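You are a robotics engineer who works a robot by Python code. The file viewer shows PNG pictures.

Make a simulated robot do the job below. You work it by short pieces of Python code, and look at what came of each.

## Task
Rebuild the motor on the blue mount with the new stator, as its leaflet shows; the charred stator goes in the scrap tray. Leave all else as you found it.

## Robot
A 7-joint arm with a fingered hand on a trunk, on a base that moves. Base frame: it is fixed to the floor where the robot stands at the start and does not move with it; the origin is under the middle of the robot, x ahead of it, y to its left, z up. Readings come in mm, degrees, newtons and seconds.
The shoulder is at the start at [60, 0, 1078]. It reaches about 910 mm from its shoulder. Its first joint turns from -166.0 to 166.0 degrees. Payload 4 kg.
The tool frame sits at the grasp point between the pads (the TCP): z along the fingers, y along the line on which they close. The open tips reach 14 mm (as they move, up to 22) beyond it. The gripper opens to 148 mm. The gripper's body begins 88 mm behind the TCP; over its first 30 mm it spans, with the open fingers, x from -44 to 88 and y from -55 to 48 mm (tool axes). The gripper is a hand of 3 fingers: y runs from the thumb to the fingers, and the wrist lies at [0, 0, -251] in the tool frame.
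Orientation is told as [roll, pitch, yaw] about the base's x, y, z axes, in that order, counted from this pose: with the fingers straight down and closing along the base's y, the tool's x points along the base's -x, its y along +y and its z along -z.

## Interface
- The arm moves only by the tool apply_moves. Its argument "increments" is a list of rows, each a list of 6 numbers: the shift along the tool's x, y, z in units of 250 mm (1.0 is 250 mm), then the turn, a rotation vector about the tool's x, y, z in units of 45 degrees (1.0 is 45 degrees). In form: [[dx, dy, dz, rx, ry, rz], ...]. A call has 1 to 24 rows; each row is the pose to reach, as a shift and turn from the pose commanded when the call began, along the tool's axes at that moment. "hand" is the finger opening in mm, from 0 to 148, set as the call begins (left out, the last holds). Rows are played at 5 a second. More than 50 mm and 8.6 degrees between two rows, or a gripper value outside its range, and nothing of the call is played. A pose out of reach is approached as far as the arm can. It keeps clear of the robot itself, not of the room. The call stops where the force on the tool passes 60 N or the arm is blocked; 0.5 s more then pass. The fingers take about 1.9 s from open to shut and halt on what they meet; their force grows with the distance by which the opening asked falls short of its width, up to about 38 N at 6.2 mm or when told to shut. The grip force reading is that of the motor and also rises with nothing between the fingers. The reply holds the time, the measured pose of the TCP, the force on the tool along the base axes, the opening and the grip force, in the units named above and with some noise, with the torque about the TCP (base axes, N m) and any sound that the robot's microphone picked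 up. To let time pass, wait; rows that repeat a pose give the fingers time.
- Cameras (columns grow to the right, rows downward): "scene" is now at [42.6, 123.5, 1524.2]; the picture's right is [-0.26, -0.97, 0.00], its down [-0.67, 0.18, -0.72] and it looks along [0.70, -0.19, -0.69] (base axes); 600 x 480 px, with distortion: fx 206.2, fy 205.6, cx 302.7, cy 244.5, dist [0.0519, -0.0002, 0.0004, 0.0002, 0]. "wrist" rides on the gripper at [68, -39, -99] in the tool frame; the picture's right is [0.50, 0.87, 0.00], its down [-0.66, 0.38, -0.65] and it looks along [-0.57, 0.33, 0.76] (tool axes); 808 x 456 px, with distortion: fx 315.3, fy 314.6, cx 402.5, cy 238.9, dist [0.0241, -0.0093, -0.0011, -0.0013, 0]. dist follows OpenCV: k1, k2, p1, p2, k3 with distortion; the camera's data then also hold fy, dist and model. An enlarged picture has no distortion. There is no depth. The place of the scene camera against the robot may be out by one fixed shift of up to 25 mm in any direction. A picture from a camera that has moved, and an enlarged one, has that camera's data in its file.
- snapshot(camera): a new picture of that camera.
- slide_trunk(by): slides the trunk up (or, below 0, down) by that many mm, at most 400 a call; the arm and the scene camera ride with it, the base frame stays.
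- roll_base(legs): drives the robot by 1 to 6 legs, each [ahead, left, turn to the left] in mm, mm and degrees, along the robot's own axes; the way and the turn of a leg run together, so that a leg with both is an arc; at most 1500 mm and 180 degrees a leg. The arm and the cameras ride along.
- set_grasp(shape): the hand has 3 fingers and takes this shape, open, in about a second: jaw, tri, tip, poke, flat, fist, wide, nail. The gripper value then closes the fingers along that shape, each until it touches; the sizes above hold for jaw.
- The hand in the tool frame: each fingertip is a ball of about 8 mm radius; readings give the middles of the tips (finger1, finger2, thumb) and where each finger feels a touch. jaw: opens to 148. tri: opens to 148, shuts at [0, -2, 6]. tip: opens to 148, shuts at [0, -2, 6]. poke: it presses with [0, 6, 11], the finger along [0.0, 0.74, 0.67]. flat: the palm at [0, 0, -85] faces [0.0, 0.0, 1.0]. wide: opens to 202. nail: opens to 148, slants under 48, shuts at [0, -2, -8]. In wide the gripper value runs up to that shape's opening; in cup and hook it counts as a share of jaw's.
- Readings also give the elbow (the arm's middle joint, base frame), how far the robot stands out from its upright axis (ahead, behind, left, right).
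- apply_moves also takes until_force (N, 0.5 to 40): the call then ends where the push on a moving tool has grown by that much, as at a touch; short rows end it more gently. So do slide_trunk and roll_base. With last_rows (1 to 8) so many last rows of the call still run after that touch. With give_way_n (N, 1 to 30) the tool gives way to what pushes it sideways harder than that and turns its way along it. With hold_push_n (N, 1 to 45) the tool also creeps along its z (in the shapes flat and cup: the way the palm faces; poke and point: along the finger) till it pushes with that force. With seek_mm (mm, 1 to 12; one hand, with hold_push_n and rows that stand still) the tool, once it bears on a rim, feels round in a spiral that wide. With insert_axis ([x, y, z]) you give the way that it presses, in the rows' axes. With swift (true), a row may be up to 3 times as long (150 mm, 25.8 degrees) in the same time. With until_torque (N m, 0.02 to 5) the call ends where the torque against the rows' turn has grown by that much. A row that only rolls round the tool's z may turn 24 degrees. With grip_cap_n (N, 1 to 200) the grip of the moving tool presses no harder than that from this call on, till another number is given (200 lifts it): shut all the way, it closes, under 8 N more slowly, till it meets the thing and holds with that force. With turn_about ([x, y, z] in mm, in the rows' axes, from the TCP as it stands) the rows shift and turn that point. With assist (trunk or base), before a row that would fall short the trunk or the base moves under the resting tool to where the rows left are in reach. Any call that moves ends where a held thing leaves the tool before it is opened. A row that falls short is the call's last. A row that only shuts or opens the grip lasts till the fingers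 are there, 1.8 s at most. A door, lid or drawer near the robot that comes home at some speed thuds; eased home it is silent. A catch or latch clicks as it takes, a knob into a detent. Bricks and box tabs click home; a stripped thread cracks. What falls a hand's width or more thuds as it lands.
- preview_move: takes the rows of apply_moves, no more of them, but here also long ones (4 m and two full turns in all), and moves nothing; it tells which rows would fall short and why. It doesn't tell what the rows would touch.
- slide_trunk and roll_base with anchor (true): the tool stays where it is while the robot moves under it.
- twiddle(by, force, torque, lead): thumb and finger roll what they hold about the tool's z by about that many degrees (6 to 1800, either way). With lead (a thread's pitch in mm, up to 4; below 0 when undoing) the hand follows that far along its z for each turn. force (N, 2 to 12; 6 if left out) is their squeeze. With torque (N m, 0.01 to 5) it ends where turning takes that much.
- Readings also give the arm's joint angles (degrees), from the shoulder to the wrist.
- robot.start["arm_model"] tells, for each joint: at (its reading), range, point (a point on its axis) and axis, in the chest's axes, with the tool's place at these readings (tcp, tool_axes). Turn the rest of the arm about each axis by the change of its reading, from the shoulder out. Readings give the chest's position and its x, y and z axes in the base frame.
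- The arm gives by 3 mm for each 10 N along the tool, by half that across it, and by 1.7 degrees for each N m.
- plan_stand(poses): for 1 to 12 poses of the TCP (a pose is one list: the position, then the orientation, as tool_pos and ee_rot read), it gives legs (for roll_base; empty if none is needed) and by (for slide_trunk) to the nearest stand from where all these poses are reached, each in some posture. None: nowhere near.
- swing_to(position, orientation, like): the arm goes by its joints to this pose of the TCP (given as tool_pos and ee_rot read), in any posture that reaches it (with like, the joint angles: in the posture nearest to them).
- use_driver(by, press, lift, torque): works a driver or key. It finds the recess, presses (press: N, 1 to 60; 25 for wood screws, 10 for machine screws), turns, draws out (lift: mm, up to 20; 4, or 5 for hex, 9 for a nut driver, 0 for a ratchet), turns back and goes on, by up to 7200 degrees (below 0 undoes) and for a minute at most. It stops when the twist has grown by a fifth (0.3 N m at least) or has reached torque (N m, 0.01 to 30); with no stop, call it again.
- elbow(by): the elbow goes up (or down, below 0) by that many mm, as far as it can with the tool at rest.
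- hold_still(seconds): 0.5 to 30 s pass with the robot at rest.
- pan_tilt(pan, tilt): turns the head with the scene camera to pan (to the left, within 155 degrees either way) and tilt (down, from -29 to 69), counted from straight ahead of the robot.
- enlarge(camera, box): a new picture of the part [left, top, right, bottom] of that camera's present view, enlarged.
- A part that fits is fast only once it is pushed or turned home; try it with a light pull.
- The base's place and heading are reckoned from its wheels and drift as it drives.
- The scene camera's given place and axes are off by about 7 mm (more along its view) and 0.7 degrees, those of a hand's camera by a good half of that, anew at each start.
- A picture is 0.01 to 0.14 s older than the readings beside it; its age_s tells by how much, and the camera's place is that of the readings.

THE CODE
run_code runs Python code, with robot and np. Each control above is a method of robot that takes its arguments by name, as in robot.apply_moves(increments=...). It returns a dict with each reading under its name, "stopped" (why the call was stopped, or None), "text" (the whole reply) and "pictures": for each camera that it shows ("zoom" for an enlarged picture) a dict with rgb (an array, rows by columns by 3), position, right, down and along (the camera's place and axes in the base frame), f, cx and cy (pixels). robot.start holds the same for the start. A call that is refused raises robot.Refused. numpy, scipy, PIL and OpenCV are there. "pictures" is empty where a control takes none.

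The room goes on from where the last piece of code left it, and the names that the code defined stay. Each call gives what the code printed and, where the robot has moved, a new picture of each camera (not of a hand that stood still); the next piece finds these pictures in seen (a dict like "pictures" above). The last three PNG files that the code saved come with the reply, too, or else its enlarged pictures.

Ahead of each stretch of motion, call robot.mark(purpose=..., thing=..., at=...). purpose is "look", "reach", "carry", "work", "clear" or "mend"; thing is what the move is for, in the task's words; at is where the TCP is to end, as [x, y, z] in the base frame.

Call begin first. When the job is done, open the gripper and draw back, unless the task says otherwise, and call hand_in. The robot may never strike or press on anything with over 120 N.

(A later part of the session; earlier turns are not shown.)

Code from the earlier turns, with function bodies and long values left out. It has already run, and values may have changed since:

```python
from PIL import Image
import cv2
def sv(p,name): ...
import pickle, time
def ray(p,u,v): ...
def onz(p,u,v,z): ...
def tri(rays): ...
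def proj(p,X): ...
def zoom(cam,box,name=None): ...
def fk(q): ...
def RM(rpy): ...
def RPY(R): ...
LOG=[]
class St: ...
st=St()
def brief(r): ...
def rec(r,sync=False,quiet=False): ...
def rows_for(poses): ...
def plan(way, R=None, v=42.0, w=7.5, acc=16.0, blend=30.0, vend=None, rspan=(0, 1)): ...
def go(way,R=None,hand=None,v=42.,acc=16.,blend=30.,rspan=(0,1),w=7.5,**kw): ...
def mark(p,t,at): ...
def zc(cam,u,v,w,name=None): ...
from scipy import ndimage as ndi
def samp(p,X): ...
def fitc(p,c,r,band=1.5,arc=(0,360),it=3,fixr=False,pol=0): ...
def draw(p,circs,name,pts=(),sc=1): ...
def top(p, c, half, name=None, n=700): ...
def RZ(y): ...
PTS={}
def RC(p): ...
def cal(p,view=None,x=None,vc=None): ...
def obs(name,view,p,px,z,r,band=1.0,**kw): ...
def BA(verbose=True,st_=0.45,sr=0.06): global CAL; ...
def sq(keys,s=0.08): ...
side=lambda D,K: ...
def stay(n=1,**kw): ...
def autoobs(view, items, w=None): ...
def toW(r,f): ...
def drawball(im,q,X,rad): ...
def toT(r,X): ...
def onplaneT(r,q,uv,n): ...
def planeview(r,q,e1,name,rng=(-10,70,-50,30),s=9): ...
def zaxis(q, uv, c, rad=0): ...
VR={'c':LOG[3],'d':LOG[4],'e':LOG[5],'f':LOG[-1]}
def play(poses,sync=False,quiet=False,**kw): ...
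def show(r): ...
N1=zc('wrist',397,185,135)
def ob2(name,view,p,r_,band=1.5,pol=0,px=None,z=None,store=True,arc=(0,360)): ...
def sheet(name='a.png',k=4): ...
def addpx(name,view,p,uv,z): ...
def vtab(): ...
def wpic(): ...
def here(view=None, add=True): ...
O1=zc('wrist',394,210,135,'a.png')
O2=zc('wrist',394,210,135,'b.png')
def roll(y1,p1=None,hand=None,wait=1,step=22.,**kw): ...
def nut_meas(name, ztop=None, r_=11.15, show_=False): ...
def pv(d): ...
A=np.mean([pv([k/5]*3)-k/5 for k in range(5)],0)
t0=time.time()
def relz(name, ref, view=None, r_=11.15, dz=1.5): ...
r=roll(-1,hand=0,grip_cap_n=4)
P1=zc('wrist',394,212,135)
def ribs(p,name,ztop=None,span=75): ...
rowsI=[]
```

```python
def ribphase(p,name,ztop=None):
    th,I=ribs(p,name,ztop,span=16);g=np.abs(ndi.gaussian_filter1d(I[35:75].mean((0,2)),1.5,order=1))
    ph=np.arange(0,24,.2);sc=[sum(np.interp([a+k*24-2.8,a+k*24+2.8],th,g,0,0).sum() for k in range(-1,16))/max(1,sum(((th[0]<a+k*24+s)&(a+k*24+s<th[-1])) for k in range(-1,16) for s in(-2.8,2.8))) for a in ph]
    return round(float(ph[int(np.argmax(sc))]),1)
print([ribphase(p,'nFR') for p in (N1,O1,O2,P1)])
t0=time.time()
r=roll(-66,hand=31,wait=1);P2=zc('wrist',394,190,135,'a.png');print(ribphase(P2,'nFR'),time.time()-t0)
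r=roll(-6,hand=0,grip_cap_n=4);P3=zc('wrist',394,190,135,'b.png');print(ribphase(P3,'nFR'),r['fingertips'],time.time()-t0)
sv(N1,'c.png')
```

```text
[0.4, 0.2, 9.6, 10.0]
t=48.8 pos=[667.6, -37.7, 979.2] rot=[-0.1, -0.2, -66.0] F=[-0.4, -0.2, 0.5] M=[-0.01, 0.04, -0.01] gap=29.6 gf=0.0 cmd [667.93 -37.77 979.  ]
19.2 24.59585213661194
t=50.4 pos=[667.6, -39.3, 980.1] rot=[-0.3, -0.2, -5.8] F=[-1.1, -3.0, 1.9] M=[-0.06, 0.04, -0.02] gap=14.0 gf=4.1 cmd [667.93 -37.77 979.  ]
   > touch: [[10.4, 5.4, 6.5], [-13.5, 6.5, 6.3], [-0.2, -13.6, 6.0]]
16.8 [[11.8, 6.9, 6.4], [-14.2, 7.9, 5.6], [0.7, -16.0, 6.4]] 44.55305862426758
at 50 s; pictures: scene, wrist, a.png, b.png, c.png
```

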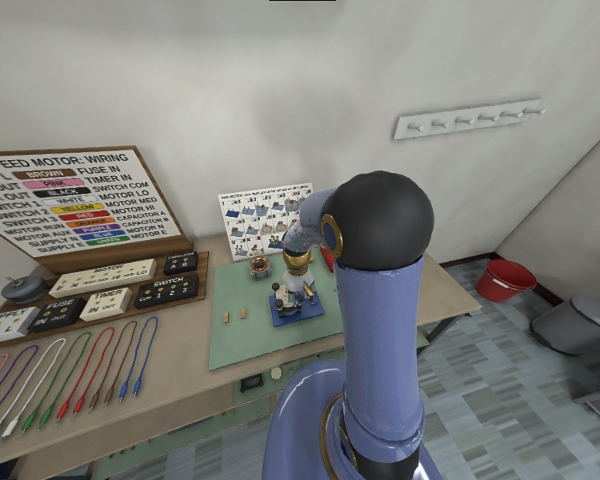

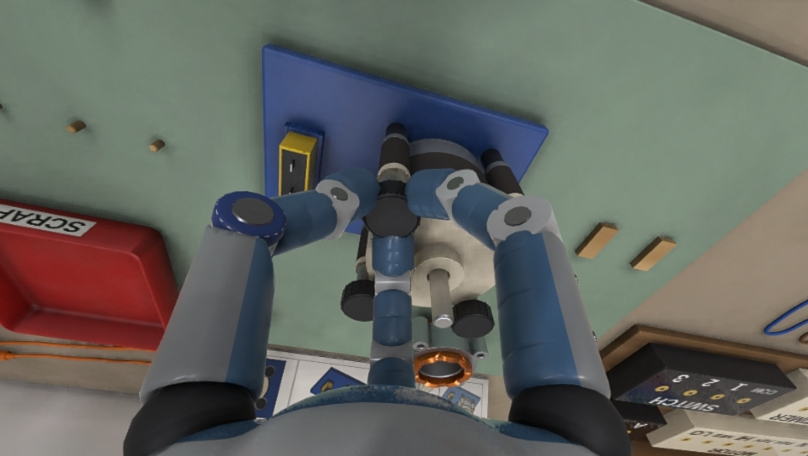

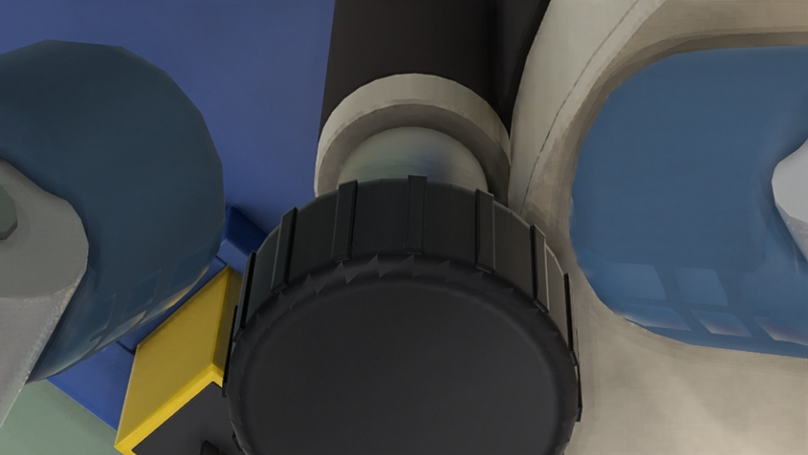

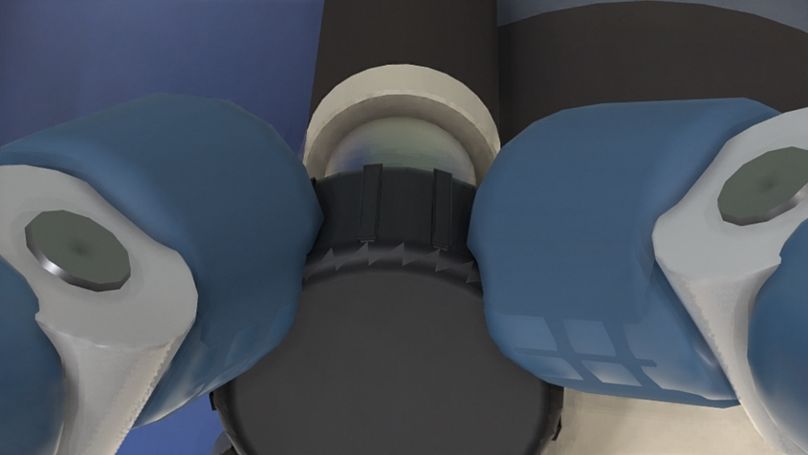

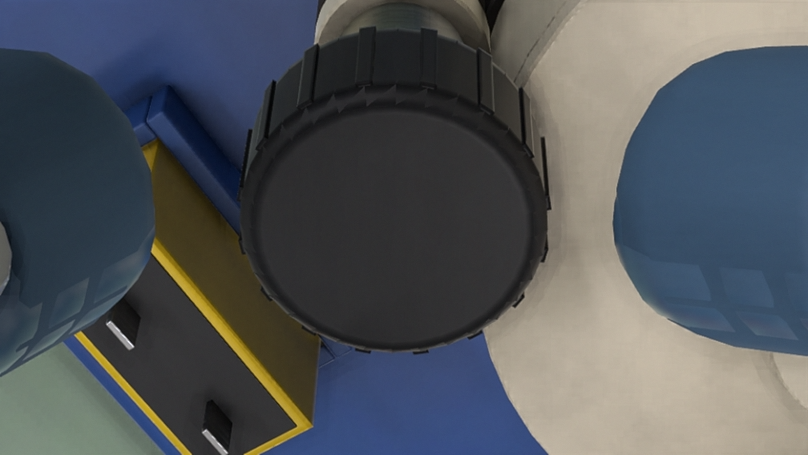

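```python
t0=time.time()
def stroke(yc,sign=+1,half=35,grip=6,openw=30,wo=2,wc=3,dz=0.,**kw):
    # sign +1 undoes (anticlockwise from above)
    r=roll(yc-sign*half,hand=openw,wait=wo,step=23.9,quiet=True)
    st.F0=np.array(r['contact_force'])
    r=roll(yc+sign*half,hand=0,grip_cap_n=grip,wait=wc,step=23.9,quiet=True,**kw)
    print('t=%.1f'%r['clock'],r['tool_pos'],'yaw',r['ee_rot'][2],'F0',st.F0,'F',r['contact_force'],'Mz',r['moment'][2],'gap',r['finger_gap'],r.get('heard',''),r['stopped'] or '')
    return r
def column(p,name,z0=932,z1=985):
    # strip of the picture along the nut's axis, for the near side of a cylinder of radius 6.5
    q=cal(p);c=PTS[name];a=np.arctan2(*(q['position']-c)[1::-1]);e=np.array([np.cos(a),np.sin(a),0]);t=np.array([-e[1],e[0],0])
    zz=np.arange(z1,z0,-.1);s=np.arange(-16,16,.1)
    X=np.r_[c[:2],0]+e*6.5+s[None,:,None]*t+zz[:,None,None]*np.array([0,0,1.])
    return np.clip(np.nan_to_num(samp(q,X))*1.5,0,255).astype(np.uint8)
for i in range(5):
    r=stroke(-36); print('   ',ribphase(zc('wrist',394,200,135),'nFR'))
P4=zc('wrist',394,190,135,'b.png')
Image.fromarray(np.hstack([column(p,'nFR') for p in (N1,P2,P3,P4)])).save('a.png');print(time.time()-t0)
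```

```text
t=54.6 [667.8, -38.4, 978.5] yaw -0.6 F0 [ 0.  -0.9  0.3] F [-2.0, -3.9, 0.2] Mz -0.04 gap 22.5  
    21.0
t=58.6 [669.6, -37.2, 978.5] yaw -0.5 F0 [-0.5 -0.1  0.4] F [-0.4, -2.7, -0.8] Mz -0.04 gap 20.7  
    20.4
t=62.8 [668.1, -39.0, 978.5] yaw -0.4 F0 [-0.3  0.6  0. ] F [-2.0, -1.5, -0.6] Mz -0.04 gap 21.0  
    17.8
t=67.0 [666.7, -38.3, 979.2] yaw -0.7 F0 [ 0.3 -1.   0.7] F [-0.7, -0.5, 0.9] Mz 0.0 gap 15.6  
    22.8
t=71.2 [667.7, -38.8, 980.4] yaw -0.6 F0 [0.  0.2 1.5] F [0.7, -4.1, 0.2] Mz -0.05 gap 15.0  
    14.6
172.4600157737732
at 71 s; pictures: scene, wrist, b.png, a.png
```

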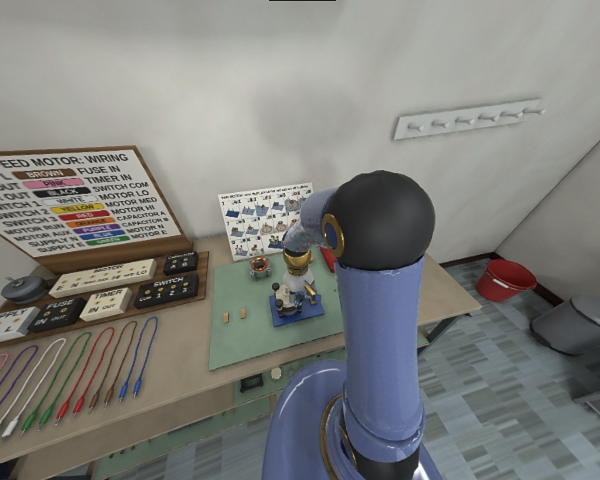

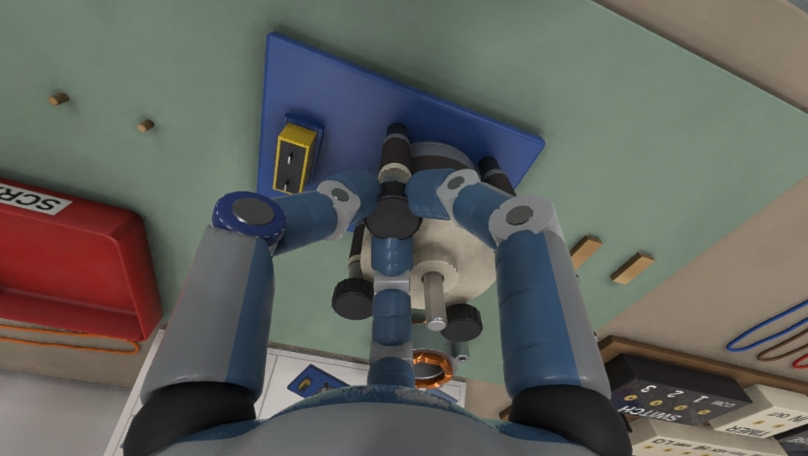

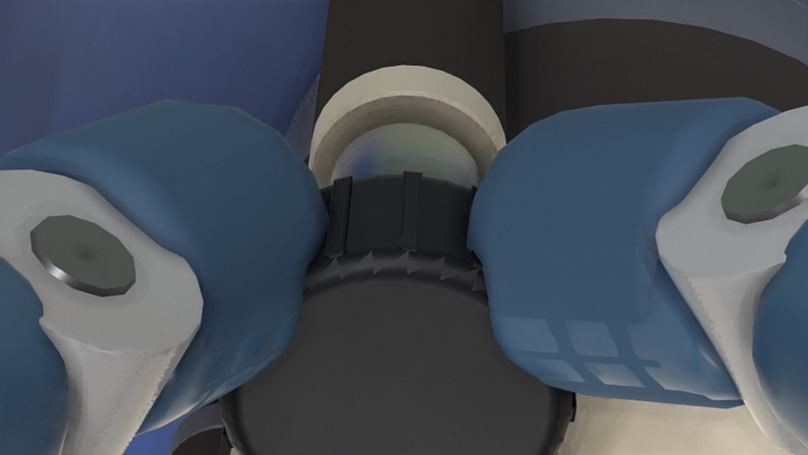

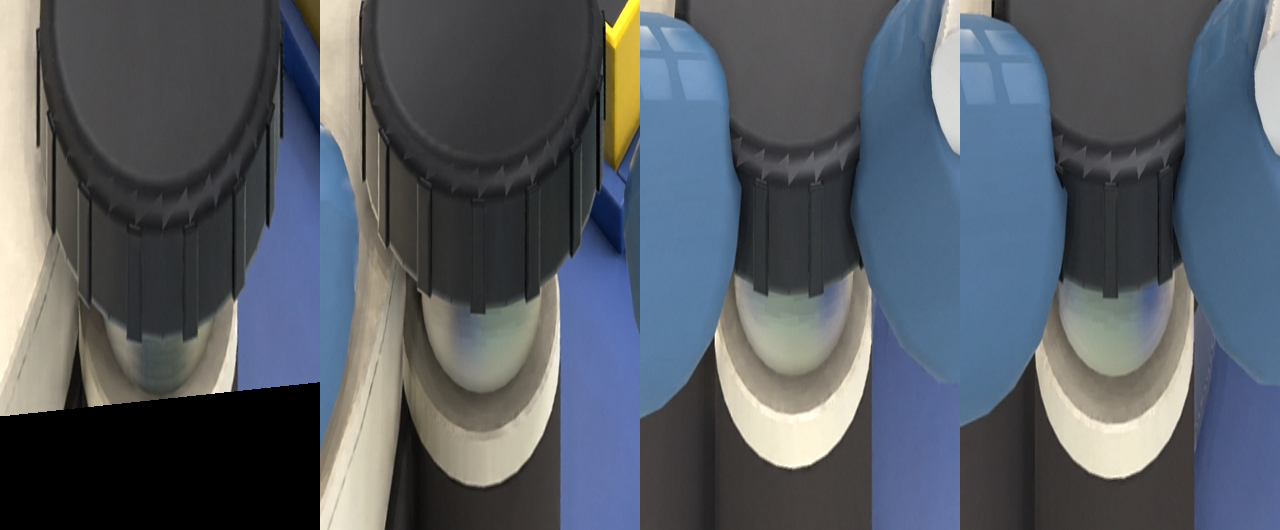

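```python
t0=time.time()
def stroke(yc,sign=+1,half=35.5,grip=6,openw=30,wo=2,wc=3,p=None,pull=0.,**kw):
    # sign +1 undoes (anticlockwise from above); p: where the TCP is for this stroke
    p=st.p.copy() if p is None else np.array(p,float)
    y0=RPY(st.R)[2];ya=yc-sign*half;yb=yc+sign*half;d=(ya-y0+180)%360-180;k=int(np.ceil(abs(d)/23.9))
    r=play([(st.p,st.R)]*(wo-1)+[(p,st.R)]+[(p,RZ(y0+d*i/k)) for i in range(1,k+1)],hand=openw,quiet=True)
    st.F0=np.array(r['contact_force']);k=int(np.ceil(2*half/23.9))
    if r['stopped']: show(r);return r
    ps=[(p,RZ(ya))]*wc+[(p,RZ(ya+(yb-ya)*i/k)) for i in range(1,k+1)]
    if pull: ps+=[(p+[0,0,pull],RZ(yb))]*3
    r=play(ps,hand=0,grip_cap_n=grip,quiet=True,**kw)
    print('t=%.1f'%r['clock'],'z %.1f'%p[2],r['tool_pos'],'yaw',r['ee_rot'][2],'F0',st.F0,'F',r['contact_force'],r.get('mean force',''),'Mz',r['moment'][2],'gap',r['finger_gap'],r.get('heard',''),r['stopped'] or '')
    return r
n=PTS['nFR'];z=979.0;COLS=[column(P4,'nFR')]
for i in range(6):
    z+=0.1
    r=stroke(-36,p=[n[0],n[1],z],pull=2. if i in(2,5) else 0);print('    ',r['fingertips'],r.get('touch'))
    if r['finger_gap']>19: zc('wrist',394,190,135,'b.png')
    if i in (2,5): COLS.append(column(zc('wrist',394,190,135),'nFR'))
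Image.fromarray(np.hstack(COLS)).save('a.png');print(time.time()-t0)
```

```text
t=75.9 z 979.1 [669.1, -39.3, 980.5] yaw -0.1 F0 [ 0.2  0.2 -0.5] F [0.2, -1.3, 0.1]  Mz 0.01 gap 20.1  
     [[12.8, 7.8, 4.6], [-14.2, 7.9, 5.3], [0.3, -15.7, 5.0]] [[10.7, 6.2, 4.8], [-12.7, 5.9, 5.0], [-0.5, -12.8, 4.0]]
t=80.5 z 979.2 [668.8, -38.0, 980.7] yaw 0.2 F0 [ 0.2 -0.8  0.5] F [0.3, -2.7, -0.2]  Mz -0.04 gap 19.7  
     [[12.6, 7.7, 4.8], [-16.3, 7.0, 5.3], [-0.1, -15.7, 4.7]] [[10.1, 5.1, 4.7], [-12.5, 7.0, 5.2], [0.1, -12.6, 5.4]]
t=85.4 z 979.3 [668.3, -38.8, 980.3] yaw 0.0 F0 [-0.3  0.5  0.6] F [-0.3, -4.0, -4.4] [0.41, -2.37, -4.39] Mz -0.03 gap 21.7  
     [[14.6, 7.3, 5.3], [-17.1, 7.9, 5.7], [0.3, -18.2, 5.8]] [[11.1, 5.9, 5.4], [-11.9, 5.0, 5.6], [0.0, -13.3, 5.5]]
t=90.2 z 979.4 [667.8, -38.1, 979.6] yaw 0.1 F0 [0.4 0.  0.3] F [0.1, -1.7, -0.2]  Mz -0.06 gap 18.6  
     [[13.5, 7.9, 5.1], [-15.1, 7.0, 5.1], [0.3, -16.7, 5.5]] [[10.5, 6.0, 5.4], [-13.0, 6.0, 6.1], [-0.1, -12.5, 4.2]]
t=94.8 z 979.5 [668.6, -38.5, 979.5] yaw 0.0 F0 [ 0.  -0.8 -0.5] F [1.4, -1.8, -0.3]  Mz -0.02 gap 22.3  
     [[13.9, 8.5, 5.1], [-15.9, 7.3, 4.3], [0.2, -17.2, 5.2]] [[10.0, 6.2, 4.8], [-11.7, 6.6, 5.2], [-0.1, -13.2, 5.4]]
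t=99.4 z 979.6 [668.3, -38.3, 980.2] yaw -0.1 F0 [-0.3 -0.7  0.1] F [0.3, -3.7, -4.3] [-0.08, -2.7, -3.44] Mz -0.01 gap 23.1  
     [[15.6, 8.6, 5.7], [-17.4, 9.2, 5.4], [0.2, -19.5, 6.1]] [[10.3, 4.1, 4.2], [-13.3, 6.6, 6.6], [-0.4, -13.2, 5.3]]
193.9499785900116
at 99 s; pictures: scene, wrist, b.png, a.png
```

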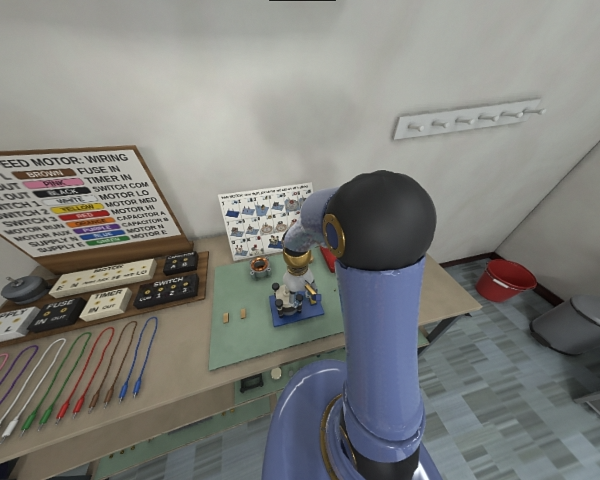

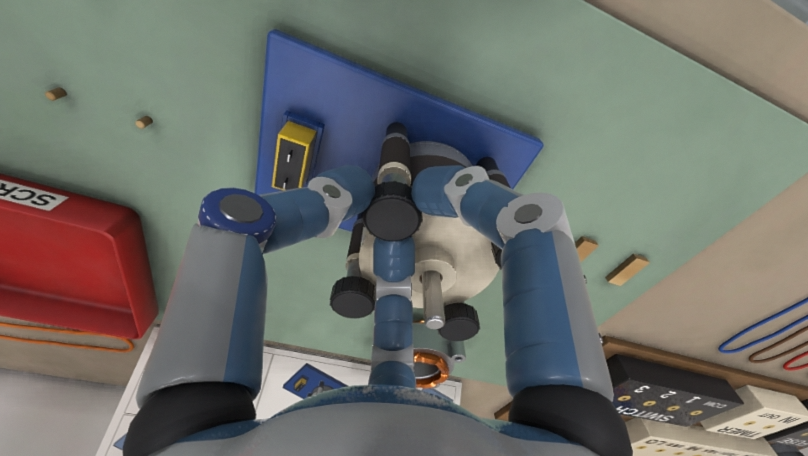

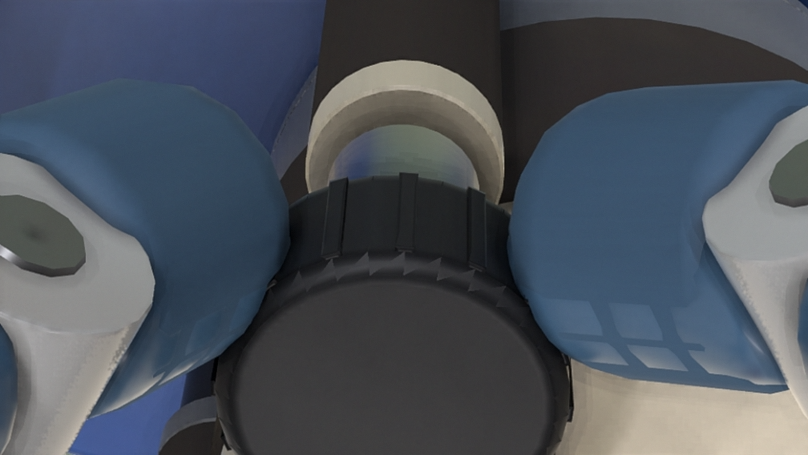

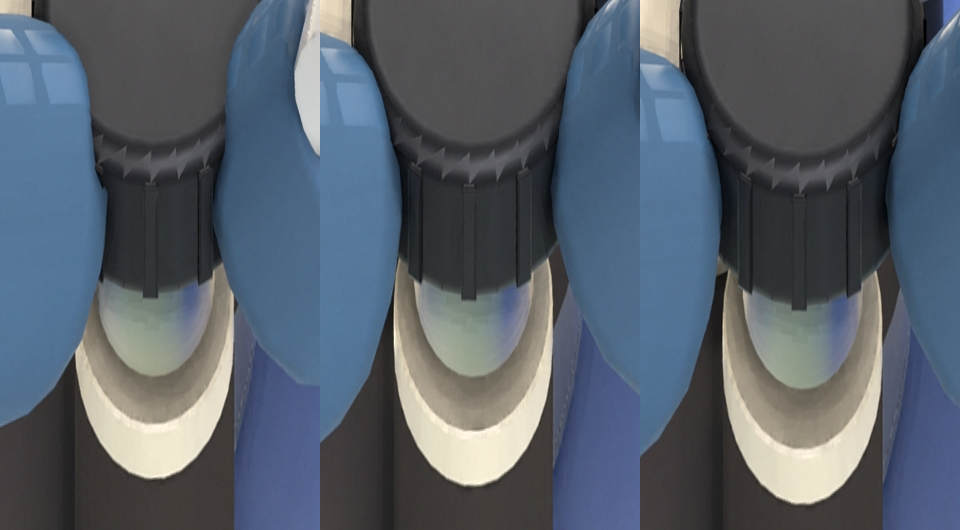

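```python
t0=time.time();free=False;NS={'nFR':0}
for i in range(8):
    z+=0.22;NS['nFR']+=1
    r=stroke(-36,p=[n[0],n[1],z],pull=2. if i%2 else 0)
    if r['stopped']: break
    if i%2:
        COLS.append(column(zc('wrist',394,190,135),'nFR'))
        if r['mean force'][2]>-1.2: free=True;break
Image.fromarray(np.hstack(COLS[-5:])).save('a.png');print(free,time.time()-t0)
```

```text
t=103.8 z 979.8 [667.6, -37.2, 980.0] yaw -0.2 F0 [ 0.7  1.3 -0.4] F [-0.6, -3.3, 0.5]  Mz -0.02 gap 22.3  
t=108.3 z 980.0 [667.6, -37.3, 980.5] yaw -0.1 F0 [-0.4  0.1 -0.9] F [0.3, -3.5, -5.6] [0.07, -3.04, -5.67] Mz -0.03 gap 16.5  
t=113.0 z 980.3 [667.8, -39.6, 979.3] yaw -0.1 F0 [-0.5  1.1  0.9] F [0.5, -3.2, 0.3]  Mz -0.02 gap 18.4  
t=117.4 z 980.5 [666.7, -38.8, 981.2] yaw 0.1 F0 [-0.3  0.4  0.2] F [0.3, -3.8, -3.2] [-0.54, -4.13, -3.69] Mz -0.02 gap 18.3  
t=122.4 z 980.7 [669.0, -38.5, 981.6] yaw 0.2 F0 [-0.4  0.5 -0.2] F [-0.6, -3.4, 0.0]  Mz -0.02 gap 22.0  
t=127.0 z 980.9 [668.2, -37.7, 981.1] yaw 0.0 F0 [0.3 0.1 0.6] F [1.6, -3.7, -4.1] [0.5, -3.05, -4.12] Mz -0.01 gap 21.8  
t=131.4 z 981.1 [667.3, -38.2, 981.5] yaw -0.1 F0 [-1.2  0.   0. ] F [0.4, -3.1, -0.6]  Mz 0.0 gap 21.0  
t=136.2 z 981.4 [668.7, -37.4, 984.0] yaw -0.2 F0 [-0.6 -0.2  0.3] F [0.3, -0.3, -0.3] [-0.09, -0.77, -0.23] Mz 0.03 gap 20.4  
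True 145.93676567077637
at 136 s; pictures: scene, wrist, a.png
```

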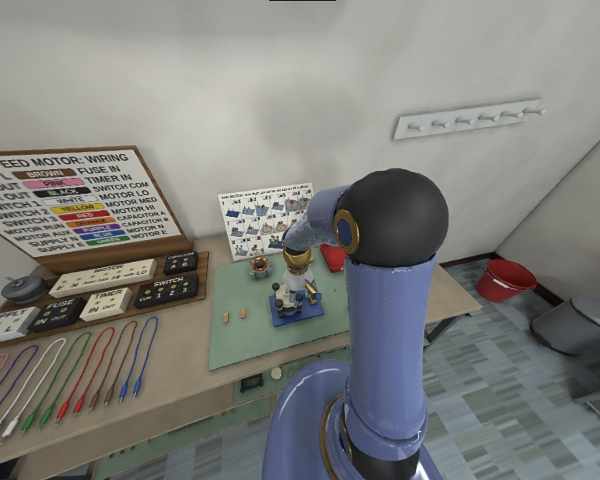

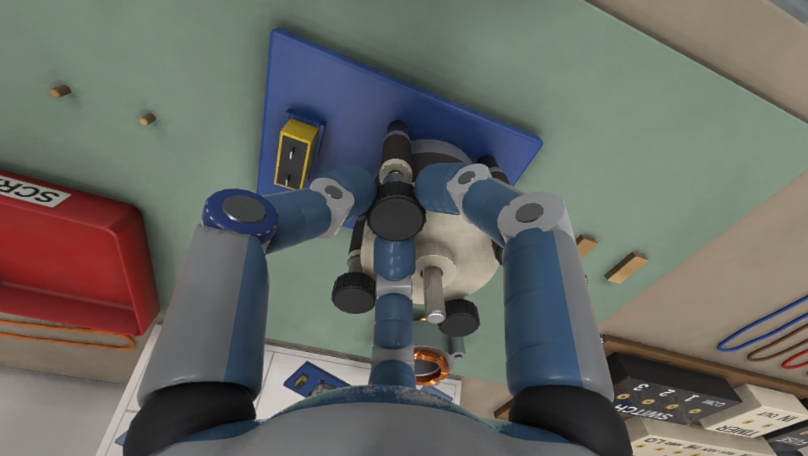

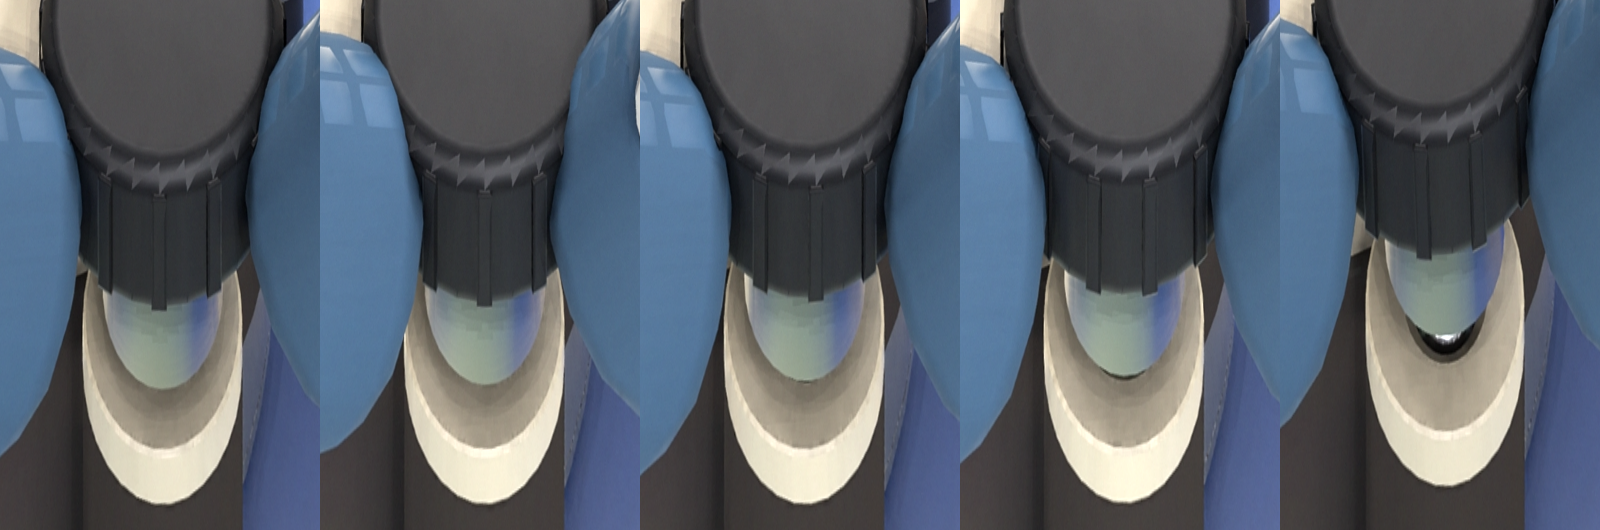

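```python
print(r['elbow'],r['joint angles'])
PTS['p3']=(PTS['p2']+PTS['p4'])/2
def inhand_nut(name='a.png'):
    p=zc('wrist',394,205,135);q=cal(p);r_=st.last;T=here(add=False)
    c=onz(q,*proj(q,T+[0,0,-1])[0],T[2]-1)
    f=fitc(q,c,11.15,band=2.5,fixr=True,pol=-1);f=fitc(q,f['c'],11.15,band=.7,pol=-1)
    o=q['position'];X=o+(f['c']-o)*11.15/f['r']
    draw(q,[(X,11.15),(X-[0,0,32],6),(X-[0,0,11.5],12.6)],name)
    return p,X-T,f
r=go(st.p+[0,0,16],v=6,acc=5,until_force=4)
print(inhand_nut('a.png')[1])
pg=PTS['p1'];mark('carry','front right nut',[pg[0],pg[1],899])
r=go([[668,-40,1015],[690,-110,1012],[pg[0],pg[1],975],[pg[0],pg[1],921]],RZ(-21),blend=40)
Q1,off,f=inhand_nut('b.png');print(off,here())
```

```text
[439.9, -112.6, 1454.3] [2.2, 14.5, 9.2, 125.1, -3.8, 40.7, -70.7]
t=137.5 pos=[668.4, -36.6, 1000.9] rot=[-0.2, 0.0, -0.3] F=[0.0, -0.2, -0.3] M=[0.0, 0.02, -0.01] gap=20.5 gf=4.1 cmd [667.93 -37.77 999.36]
   > touch: [[10.2, 5.8, 6.3], [-11.9, 7.8, 5.6], [-1.3, -11.9, 6.3]]
[-1.24  1.76 -1.18]
t=139.8 pos=[751.9, -187.2, 920.9] rot=[-0.3, -0.2, -20.7] F=[0.1, -1.4, -0.5] M=[0.03, 0.0, -0.03] gap=22.4 gf=4.4 cmd [ 752.26 -187.28  921.  ]
   > touch: [[9.9, 7.1, 6.6], [-11.5, 7.8, 6.1], [-0.7, -11.3, 5.5]]
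[-0.96  2.46 -0.05] [ 751.43 -186.7   921.72]
at 140 s; pictures: scene, wrist, a.png, b.png
```

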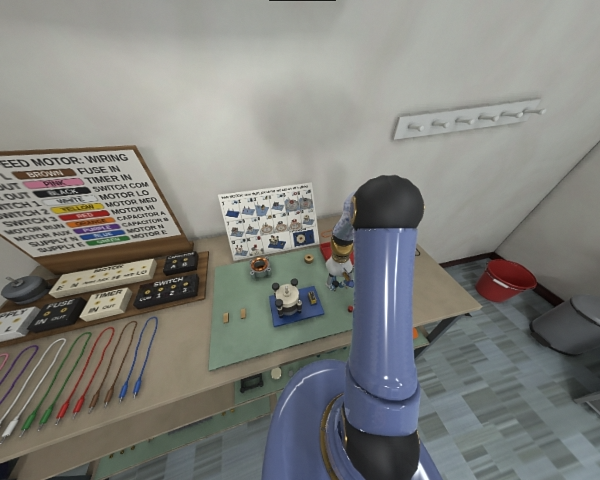

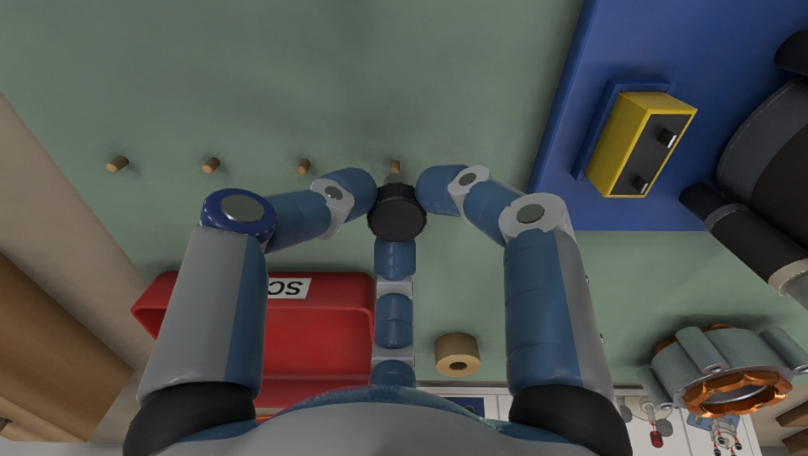

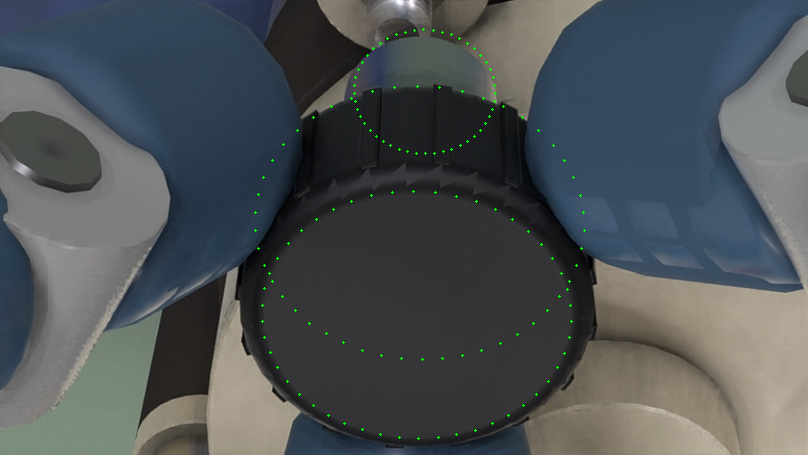

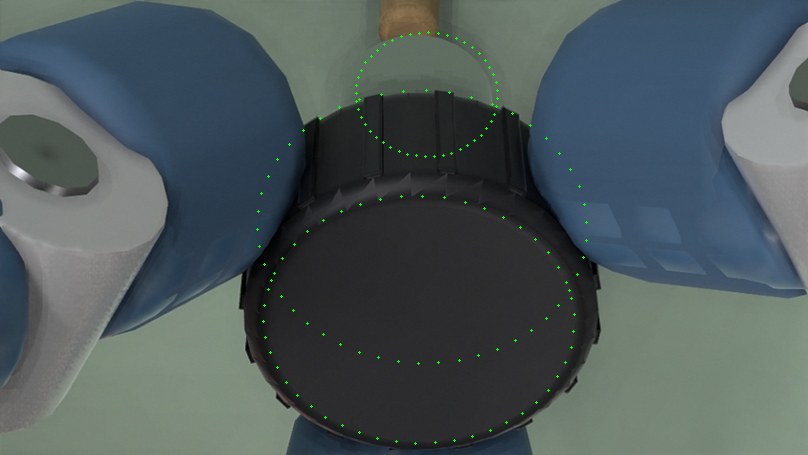

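```python
VR['j']=LOG[-1];base=wpic();q0=cal(base)
PZ={}
for k in ('p1','p2','p3','p4'):
    p=zc('wrist',*proj(q0,PTS[k])[0],135);PZ[k]=p
    ob2(k,'j',p,1.6,band=1.3,pol=-1,store=False)
R1=zc('wrist',457,360,135);ob2('ring','j',R1,19.9,band=2,store=False)
sheet(k=5)
```

```text
p1 j [ 751.27 -186.14  876.17] r=2.09 61
p2 j [ 760.47 -235.78  876.19] r=1.98 98
p3 j [ 768.43 -285.55  876.21] r=2.00 103
p4 j [ 776.34 -335.23  876.22] r=1.94 104
ring j [ 925.5  -102.35  889.64] r=20.04 111
at 140 s; pictures: a.png
```

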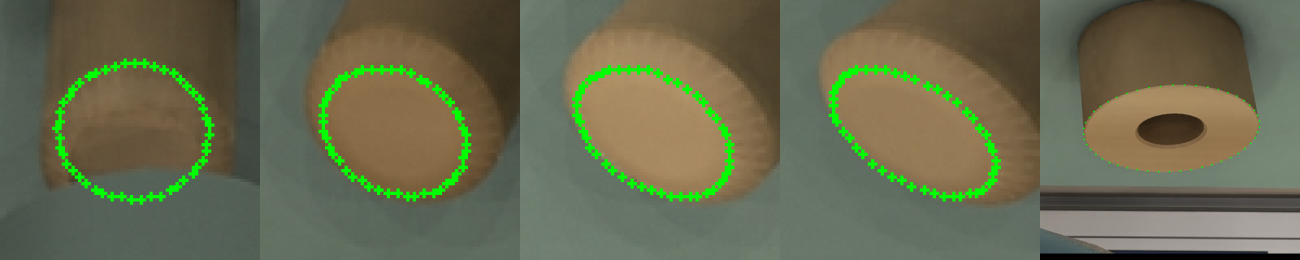

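```python
t=st.p+[1.3,-1.8,0]
r=go([[t[0],t[1],914],[t[0],t[1],896]],v=4,acc=4,until_force=2.5,blend=3);print(here())
p,off,f=inhand_nut('a.png');print(off)
```

```text
t=141.9 pos=[754.2, -188.2, 899.0] rot=[-0.3, -0.2, -20.7] F=[-1.0, 0.7, 1.2] M=[0.01, 0.02, 0.03] gap=21.4 gf=4.8 cmd [ 753.56 -189.08  899.04]
   > touch: [[11.6, 7.3, 6.6], [-11.3, 8.2, 6.6], [0.0, -10.7, 5.8]] | stopped in row 8: the force on the tool changed by as much as was asked; the commanded pose now lies on the row's line, as far along as the tool got
[ 753.76 -189.49  898.51]
[-0.59  2.08 -0.96]
at 142 s; pictures: scene, wrist, a.png
```

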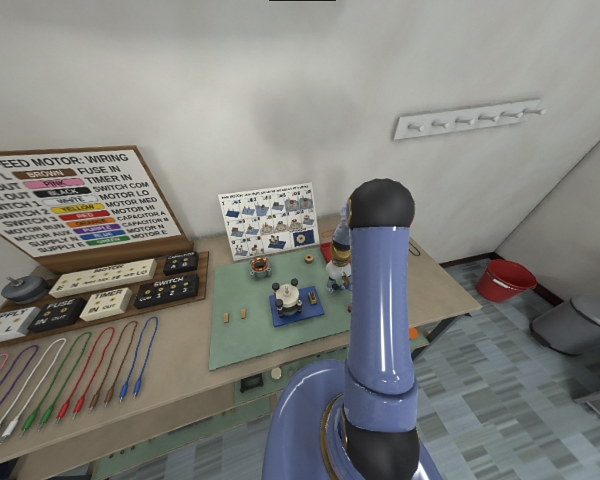

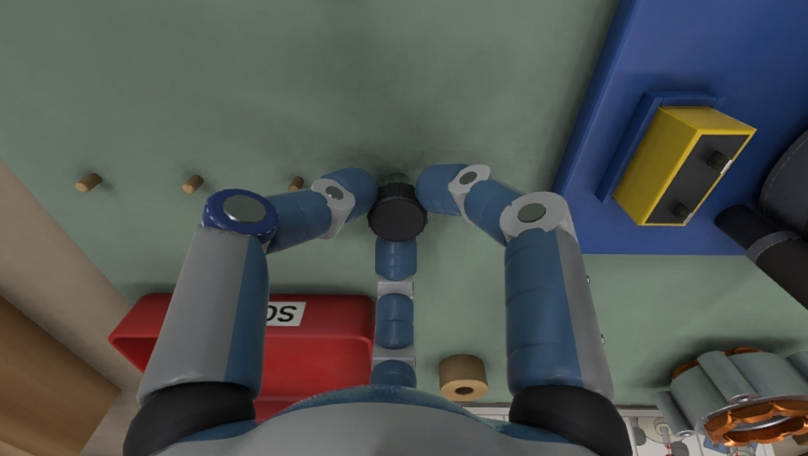

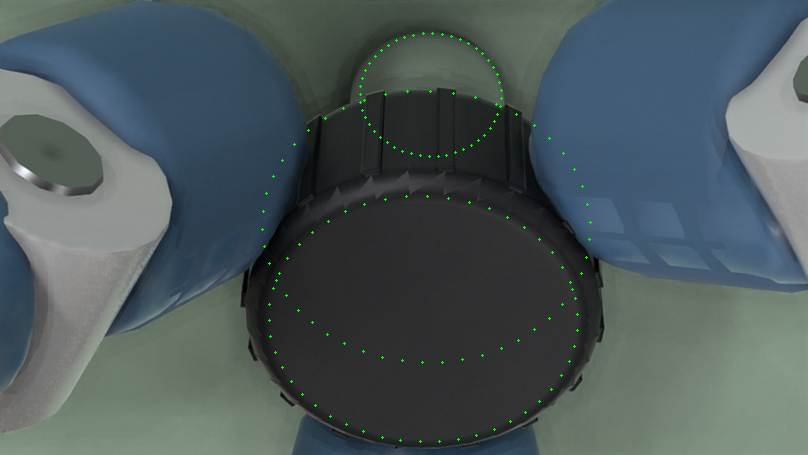

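```python
YC={'nFR':-36,'nBR':-66,'nFL':-6,'nBL':24};NAME={'nFR':'front right nut','nBR':'back right nut','nFL':'front left nut','nBL':'back left nut'}
PEGPOSE={'p1':st.p.copy()}
def to_nut(k,prev):
    n=PTS[k];p=st.p.copy()
    mark('clear',NAME[prev],p+[0,0,40]);stay(2,hand=32,quiet=True)
    mark('reach',NAME[k],[n[0],n[1],979])
    mid=(p+n)/2
    r=go([[p[0],p[1],990],[mid[0],mid[1],1030],[n[0],n[1],1032],[n[0],n[1],1000]],RZ(YC[k]-30),hand=35,blend=40,rspan=(.12,.9))
    c=here();st.p=.5*st.p+.5*c
    r=go([[n[0],n[1],993],[n[0],n[1],979]],v=5,acc=5,until_force=4,blend=3);print(here())
    return r
def loosen(k,grip=14):
    n=PTS[k];mark('work',NAME[k],[n[0],n[1],983])
    a=zc('wrist',394,200,135);ph0=ribphase(a,k)
    r=roll(YC[k]+30,hand=0,grip_cap_n=grip,wait=4,step=15,until_torque=0.6)
    b=zc('wrist',394,200,135);print('rib phase',ph0,ribphase(b,k))
    Image.fromarray(np.vstack([a['rgb'],b['rgb']])).save('a.png');return r
r=to_nut('nBR','nFR')
if not r['stopped']: r=loosen('nBR')
```

```text
t=147.0 pos=[735.1, -27.9, 1000.6] rot=[-0.1, 0.2, -95.8] F=[-0.1, -0.6, 0.3] M=[-0.02, 0.0, 0.01] gap=35.2 gf=0.0 cmd [ 734.76  -27.04 1000.  ]
t=148.7 pos=[736.0, -27.3, 979.3] rot=[-0.1, 0.2, -95.8] F=[0.9, -0.1, 0.2] M=[0.03, 0.0, 0.01] gap=35.2 gf=0.1 cmd [734.76 -27.04 979.  ]
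[735.3  -26.93 978.82]
t=151.1 pos=[735.5, -27.9, 979.4] rot=[-0.2, -0.1, -35.8] F=[-2.2, -0.1, 0.8] M=[0.02, 0.05, -0.04] gap=18.1 gf=14.0 cmd [734.76 -27.04 979.  ]
   > touch: [[9.5, 5.7, 5.0], [-13.1, 6.9, 5.3], [-0.7, -12.5, 5.2]]
rib phase 2.4 10.2
at 151 s; pictures: scene, wrist, a.png
```

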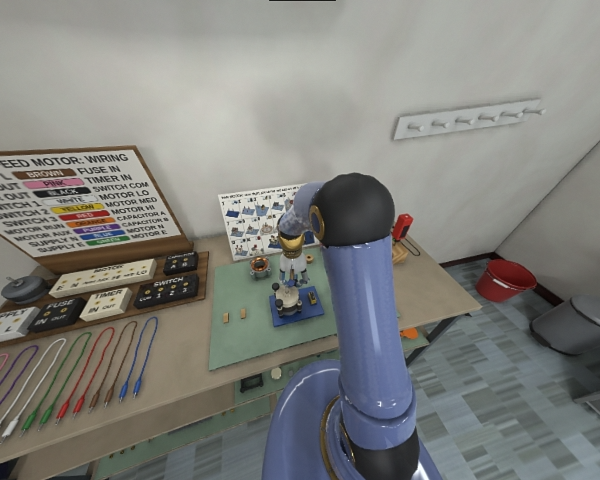

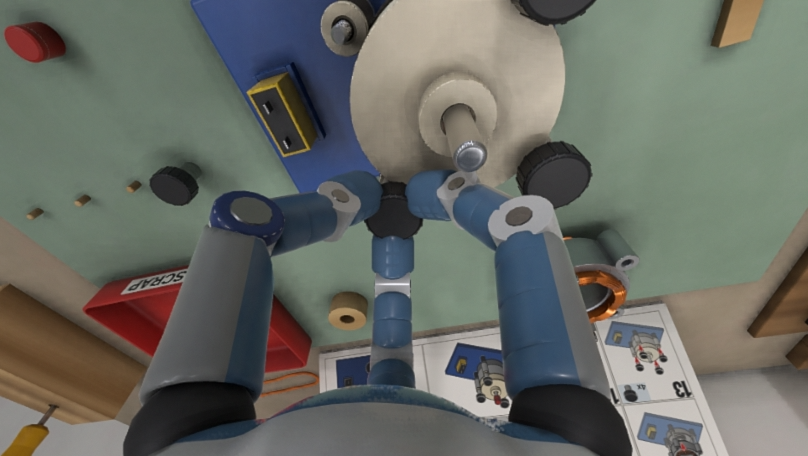

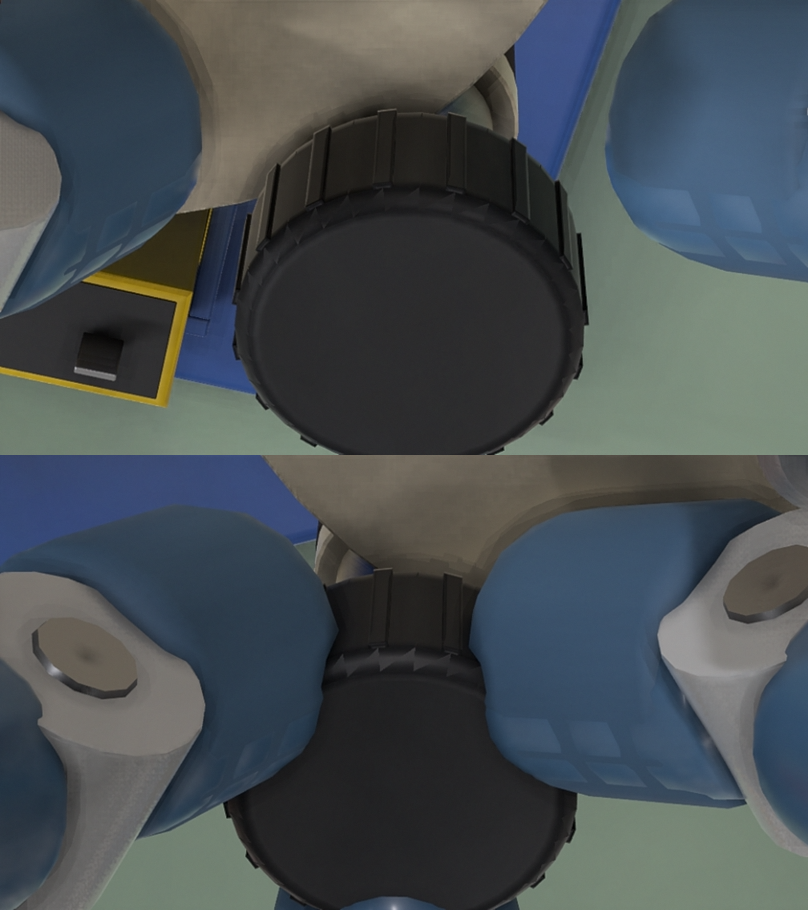

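```python
t0=time.time();ST1=zc('wrist',345,35,135,'b.png')
def undo(k,count):
    n=PTS[k]
    for _ in range(count):
        NS[k]=i=NS.get(k,0)+1;z=979+max(0,0.195*i-1.6)
        r=stroke(YC[k],half=35.8 if i>3 else 34,p=[n[0],n[1],z],pull=2. if i>=20 else 0)
        if r['stopped']: return False
        if i>=20 and r['mean force'][2]>-1.3: return True
    return False
print(undo('nBR',11),time.time()-t0,st.last['elbow'])
```

```text
t=155.7 z 979.0 [735.2, -26.3, 978.8] yaw -31.7 F0 [0.3 0.5 0.5] F [-0.5, -0.7, 1.1]  Mz -0.04 gap 17.1  
t=160.2 z 979.0 [734.3, -27.2, 979.2] yaw -31.4 F0 [-0.2  0.1 -0.2] F [-0.3, -2.6, 0.5]  Mz -0.03 gap 13.8  
t=164.5 z 979.0 [733.6, -27.0, 979.2] yaw -31.3 F0 [0.  0.6 1.5] F [-4.3, -2.1, 1.7]  Mz -0.02 gap 16.6  
t=168.9 z 979.0 [733.7, -27.6, 978.3] yaw -29.7 F0 [-0.8 -0.2  0.4] F [-1.9, -0.6, 0.2]  Mz -0.04 gap 17.2  
t=173.6 z 979.0 [736.1, -27.9, 977.9] yaw -29.8 F0 [ 0.2  0.2 -1. ] F [1.0, -2.4, 0.5]  Mz -0.06 gap 19.2  
t=178.0 z 979.0 [734.6, -27.2, 978.9] yaw -29.9 F0 [-0.5 -0.6  0.7] F [-0.3, -3.0, -0.4]  Mz -0.04 gap 17.1  
t=182.3 z 979.0 [734.1, -26.9, 979.2] yaw -29.8 F0 [-0.4  0.1  0.7] F [-0.6, -3.6, 0.3]  Mz -0.01 gap 16.6  
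t=186.8 z 979.0 [734.7, -27.1, 978.1] yaw -29.5 F0 [-0.2  0.9  0.4] F [-2.9, -2.5, 0.4]  Mz -0.02 gap 16.4  
t=191.3 z 979.2 [734.2, -26.9, 978.5] yaw -29.8 F0 [-0.1  0.7  0.1] F [0.0, -2.4, 0.3]  Mz -0.04 gap 17.5  
t=196.0 z 979.4 [733.9, -25.5, 979.5] yaw -30.0 F0 [ 1.4 -0.3  0.7] F [-0.3, -2.9, 0.4]  Mz -0.01 gap 19.6  
t=200.4 z 979.5 [735.4, -27.4, 979.0] yaw -29.6 F0 [-0.3  0.5  0. ] F [-1.6, -2.0, -0.2]  Mz -0.04 gap 12.8  
False 496.58810210227966 [488.8, -93.2, 1430.7]
at 200 s; pictures: scene, wrist, b.png
```

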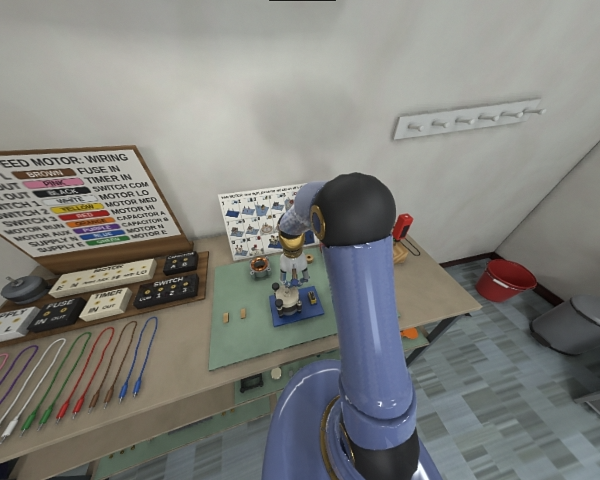

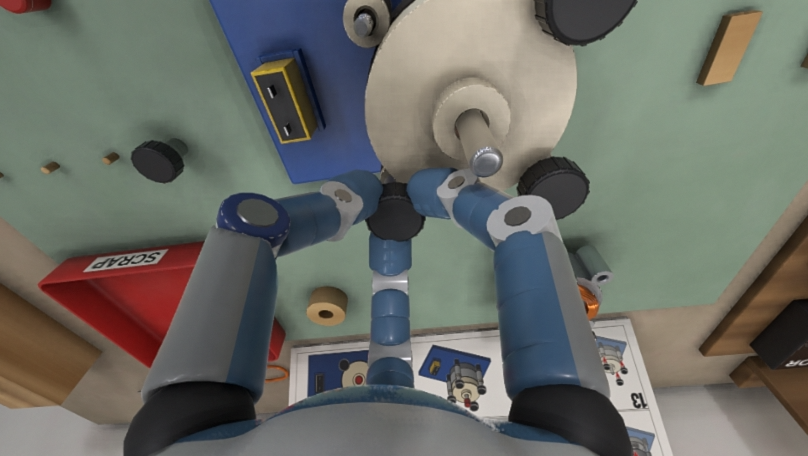

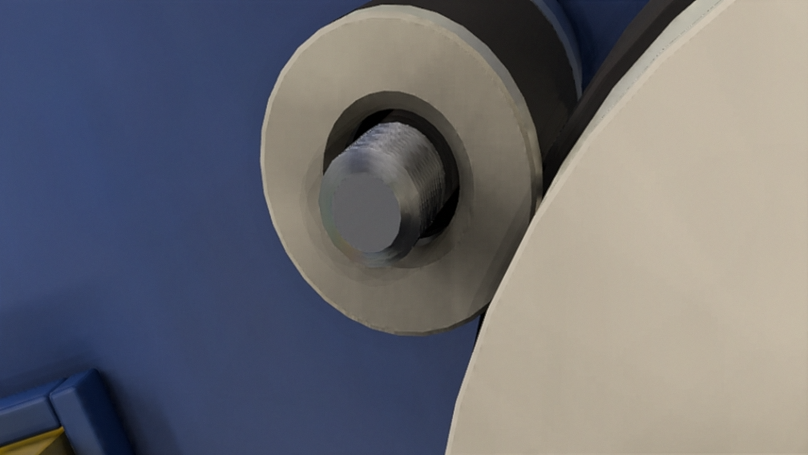

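```python
t0=time.time();print(undo('nBR',11),time.time()-t0,NS)
```

```text
t=204.8 z 979.7 [736.6, -27.0, 980.1] yaw -29.6 F0 [0.4 0.2 0. ] F [-0.4, -0.7, 0.1]  Mz -0.05 gap 21.3  
t=209.3 z 979.9 [734.6, -26.6, 978.9] yaw -29.7 F0 [-0.1  0.1  1. ] F [-1.7, -2.2, 0.5]  Mz -0.04 gap 21.9  
t=213.5 z 980.1 [735.5, -27.0, 979.5] yaw -29.6 F0 [-1.3  0.4  0.8] F [-0.9, -2.4, -0.6]  Mz -0.03 gap 17.7  
t=217.9 z 980.3 [735.3, -28.1, 978.7] yaw -29.7 F0 [ 0.5  0.9 -1.7] F [-0.4, -2.2, 0.1]  Mz -0.01 gap 20.8  
t=222.4 z 980.5 [735.7, -28.2, 980.0] yaw -29.6 F0 [0.1 0.4 0.1] F [-0.8, -3.3, -1.3]  Mz -0.04 gap 23.0  
t=226.8 z 980.7 [736.1, -27.4, 981.8] yaw -29.6 F0 [-0.2 -0.1  0. ] F [1.0, -3.5, 0.5]  Mz -0.08 gap 21.7  
t=231.1 z 980.9 [735.4, -28.2, 980.6] yaw -29.5 F0 [-0.7 -0.4 -0.2] F [1.2, -3.4, -0.3]  Mz 0.02 gap 20.4  
t=235.4 z 981.1 [735.5, -28.0, 980.6] yaw -29.8 F0 [-1.2  0.  -0.2] F [-0.3, -3.2, -0.2]  Mz 0.01 gap 21.7  
t=239.8 z 981.3 [736.6, -26.5, 981.6] yaw -29.8 F0 [ 0.4 -0.4 -0.3] F [0.0, -3.8, -2.5] [0.32, -3.31, -2.55] Mz -0.01 gap 22.5  
t=245.2 z 981.5 [736.2, -26.6, 983.8] yaw -29.8 F0 [0.3 0.3 0.3] F [-0.6, -2.9, -0.9] [0.9, -2.32, -0.5] Mz 0.02 gap 21.6  
True 229.42972493171692 {'nFR': 8, 'nBR': 21}
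at 245 s; pictures: scene, wrist
```

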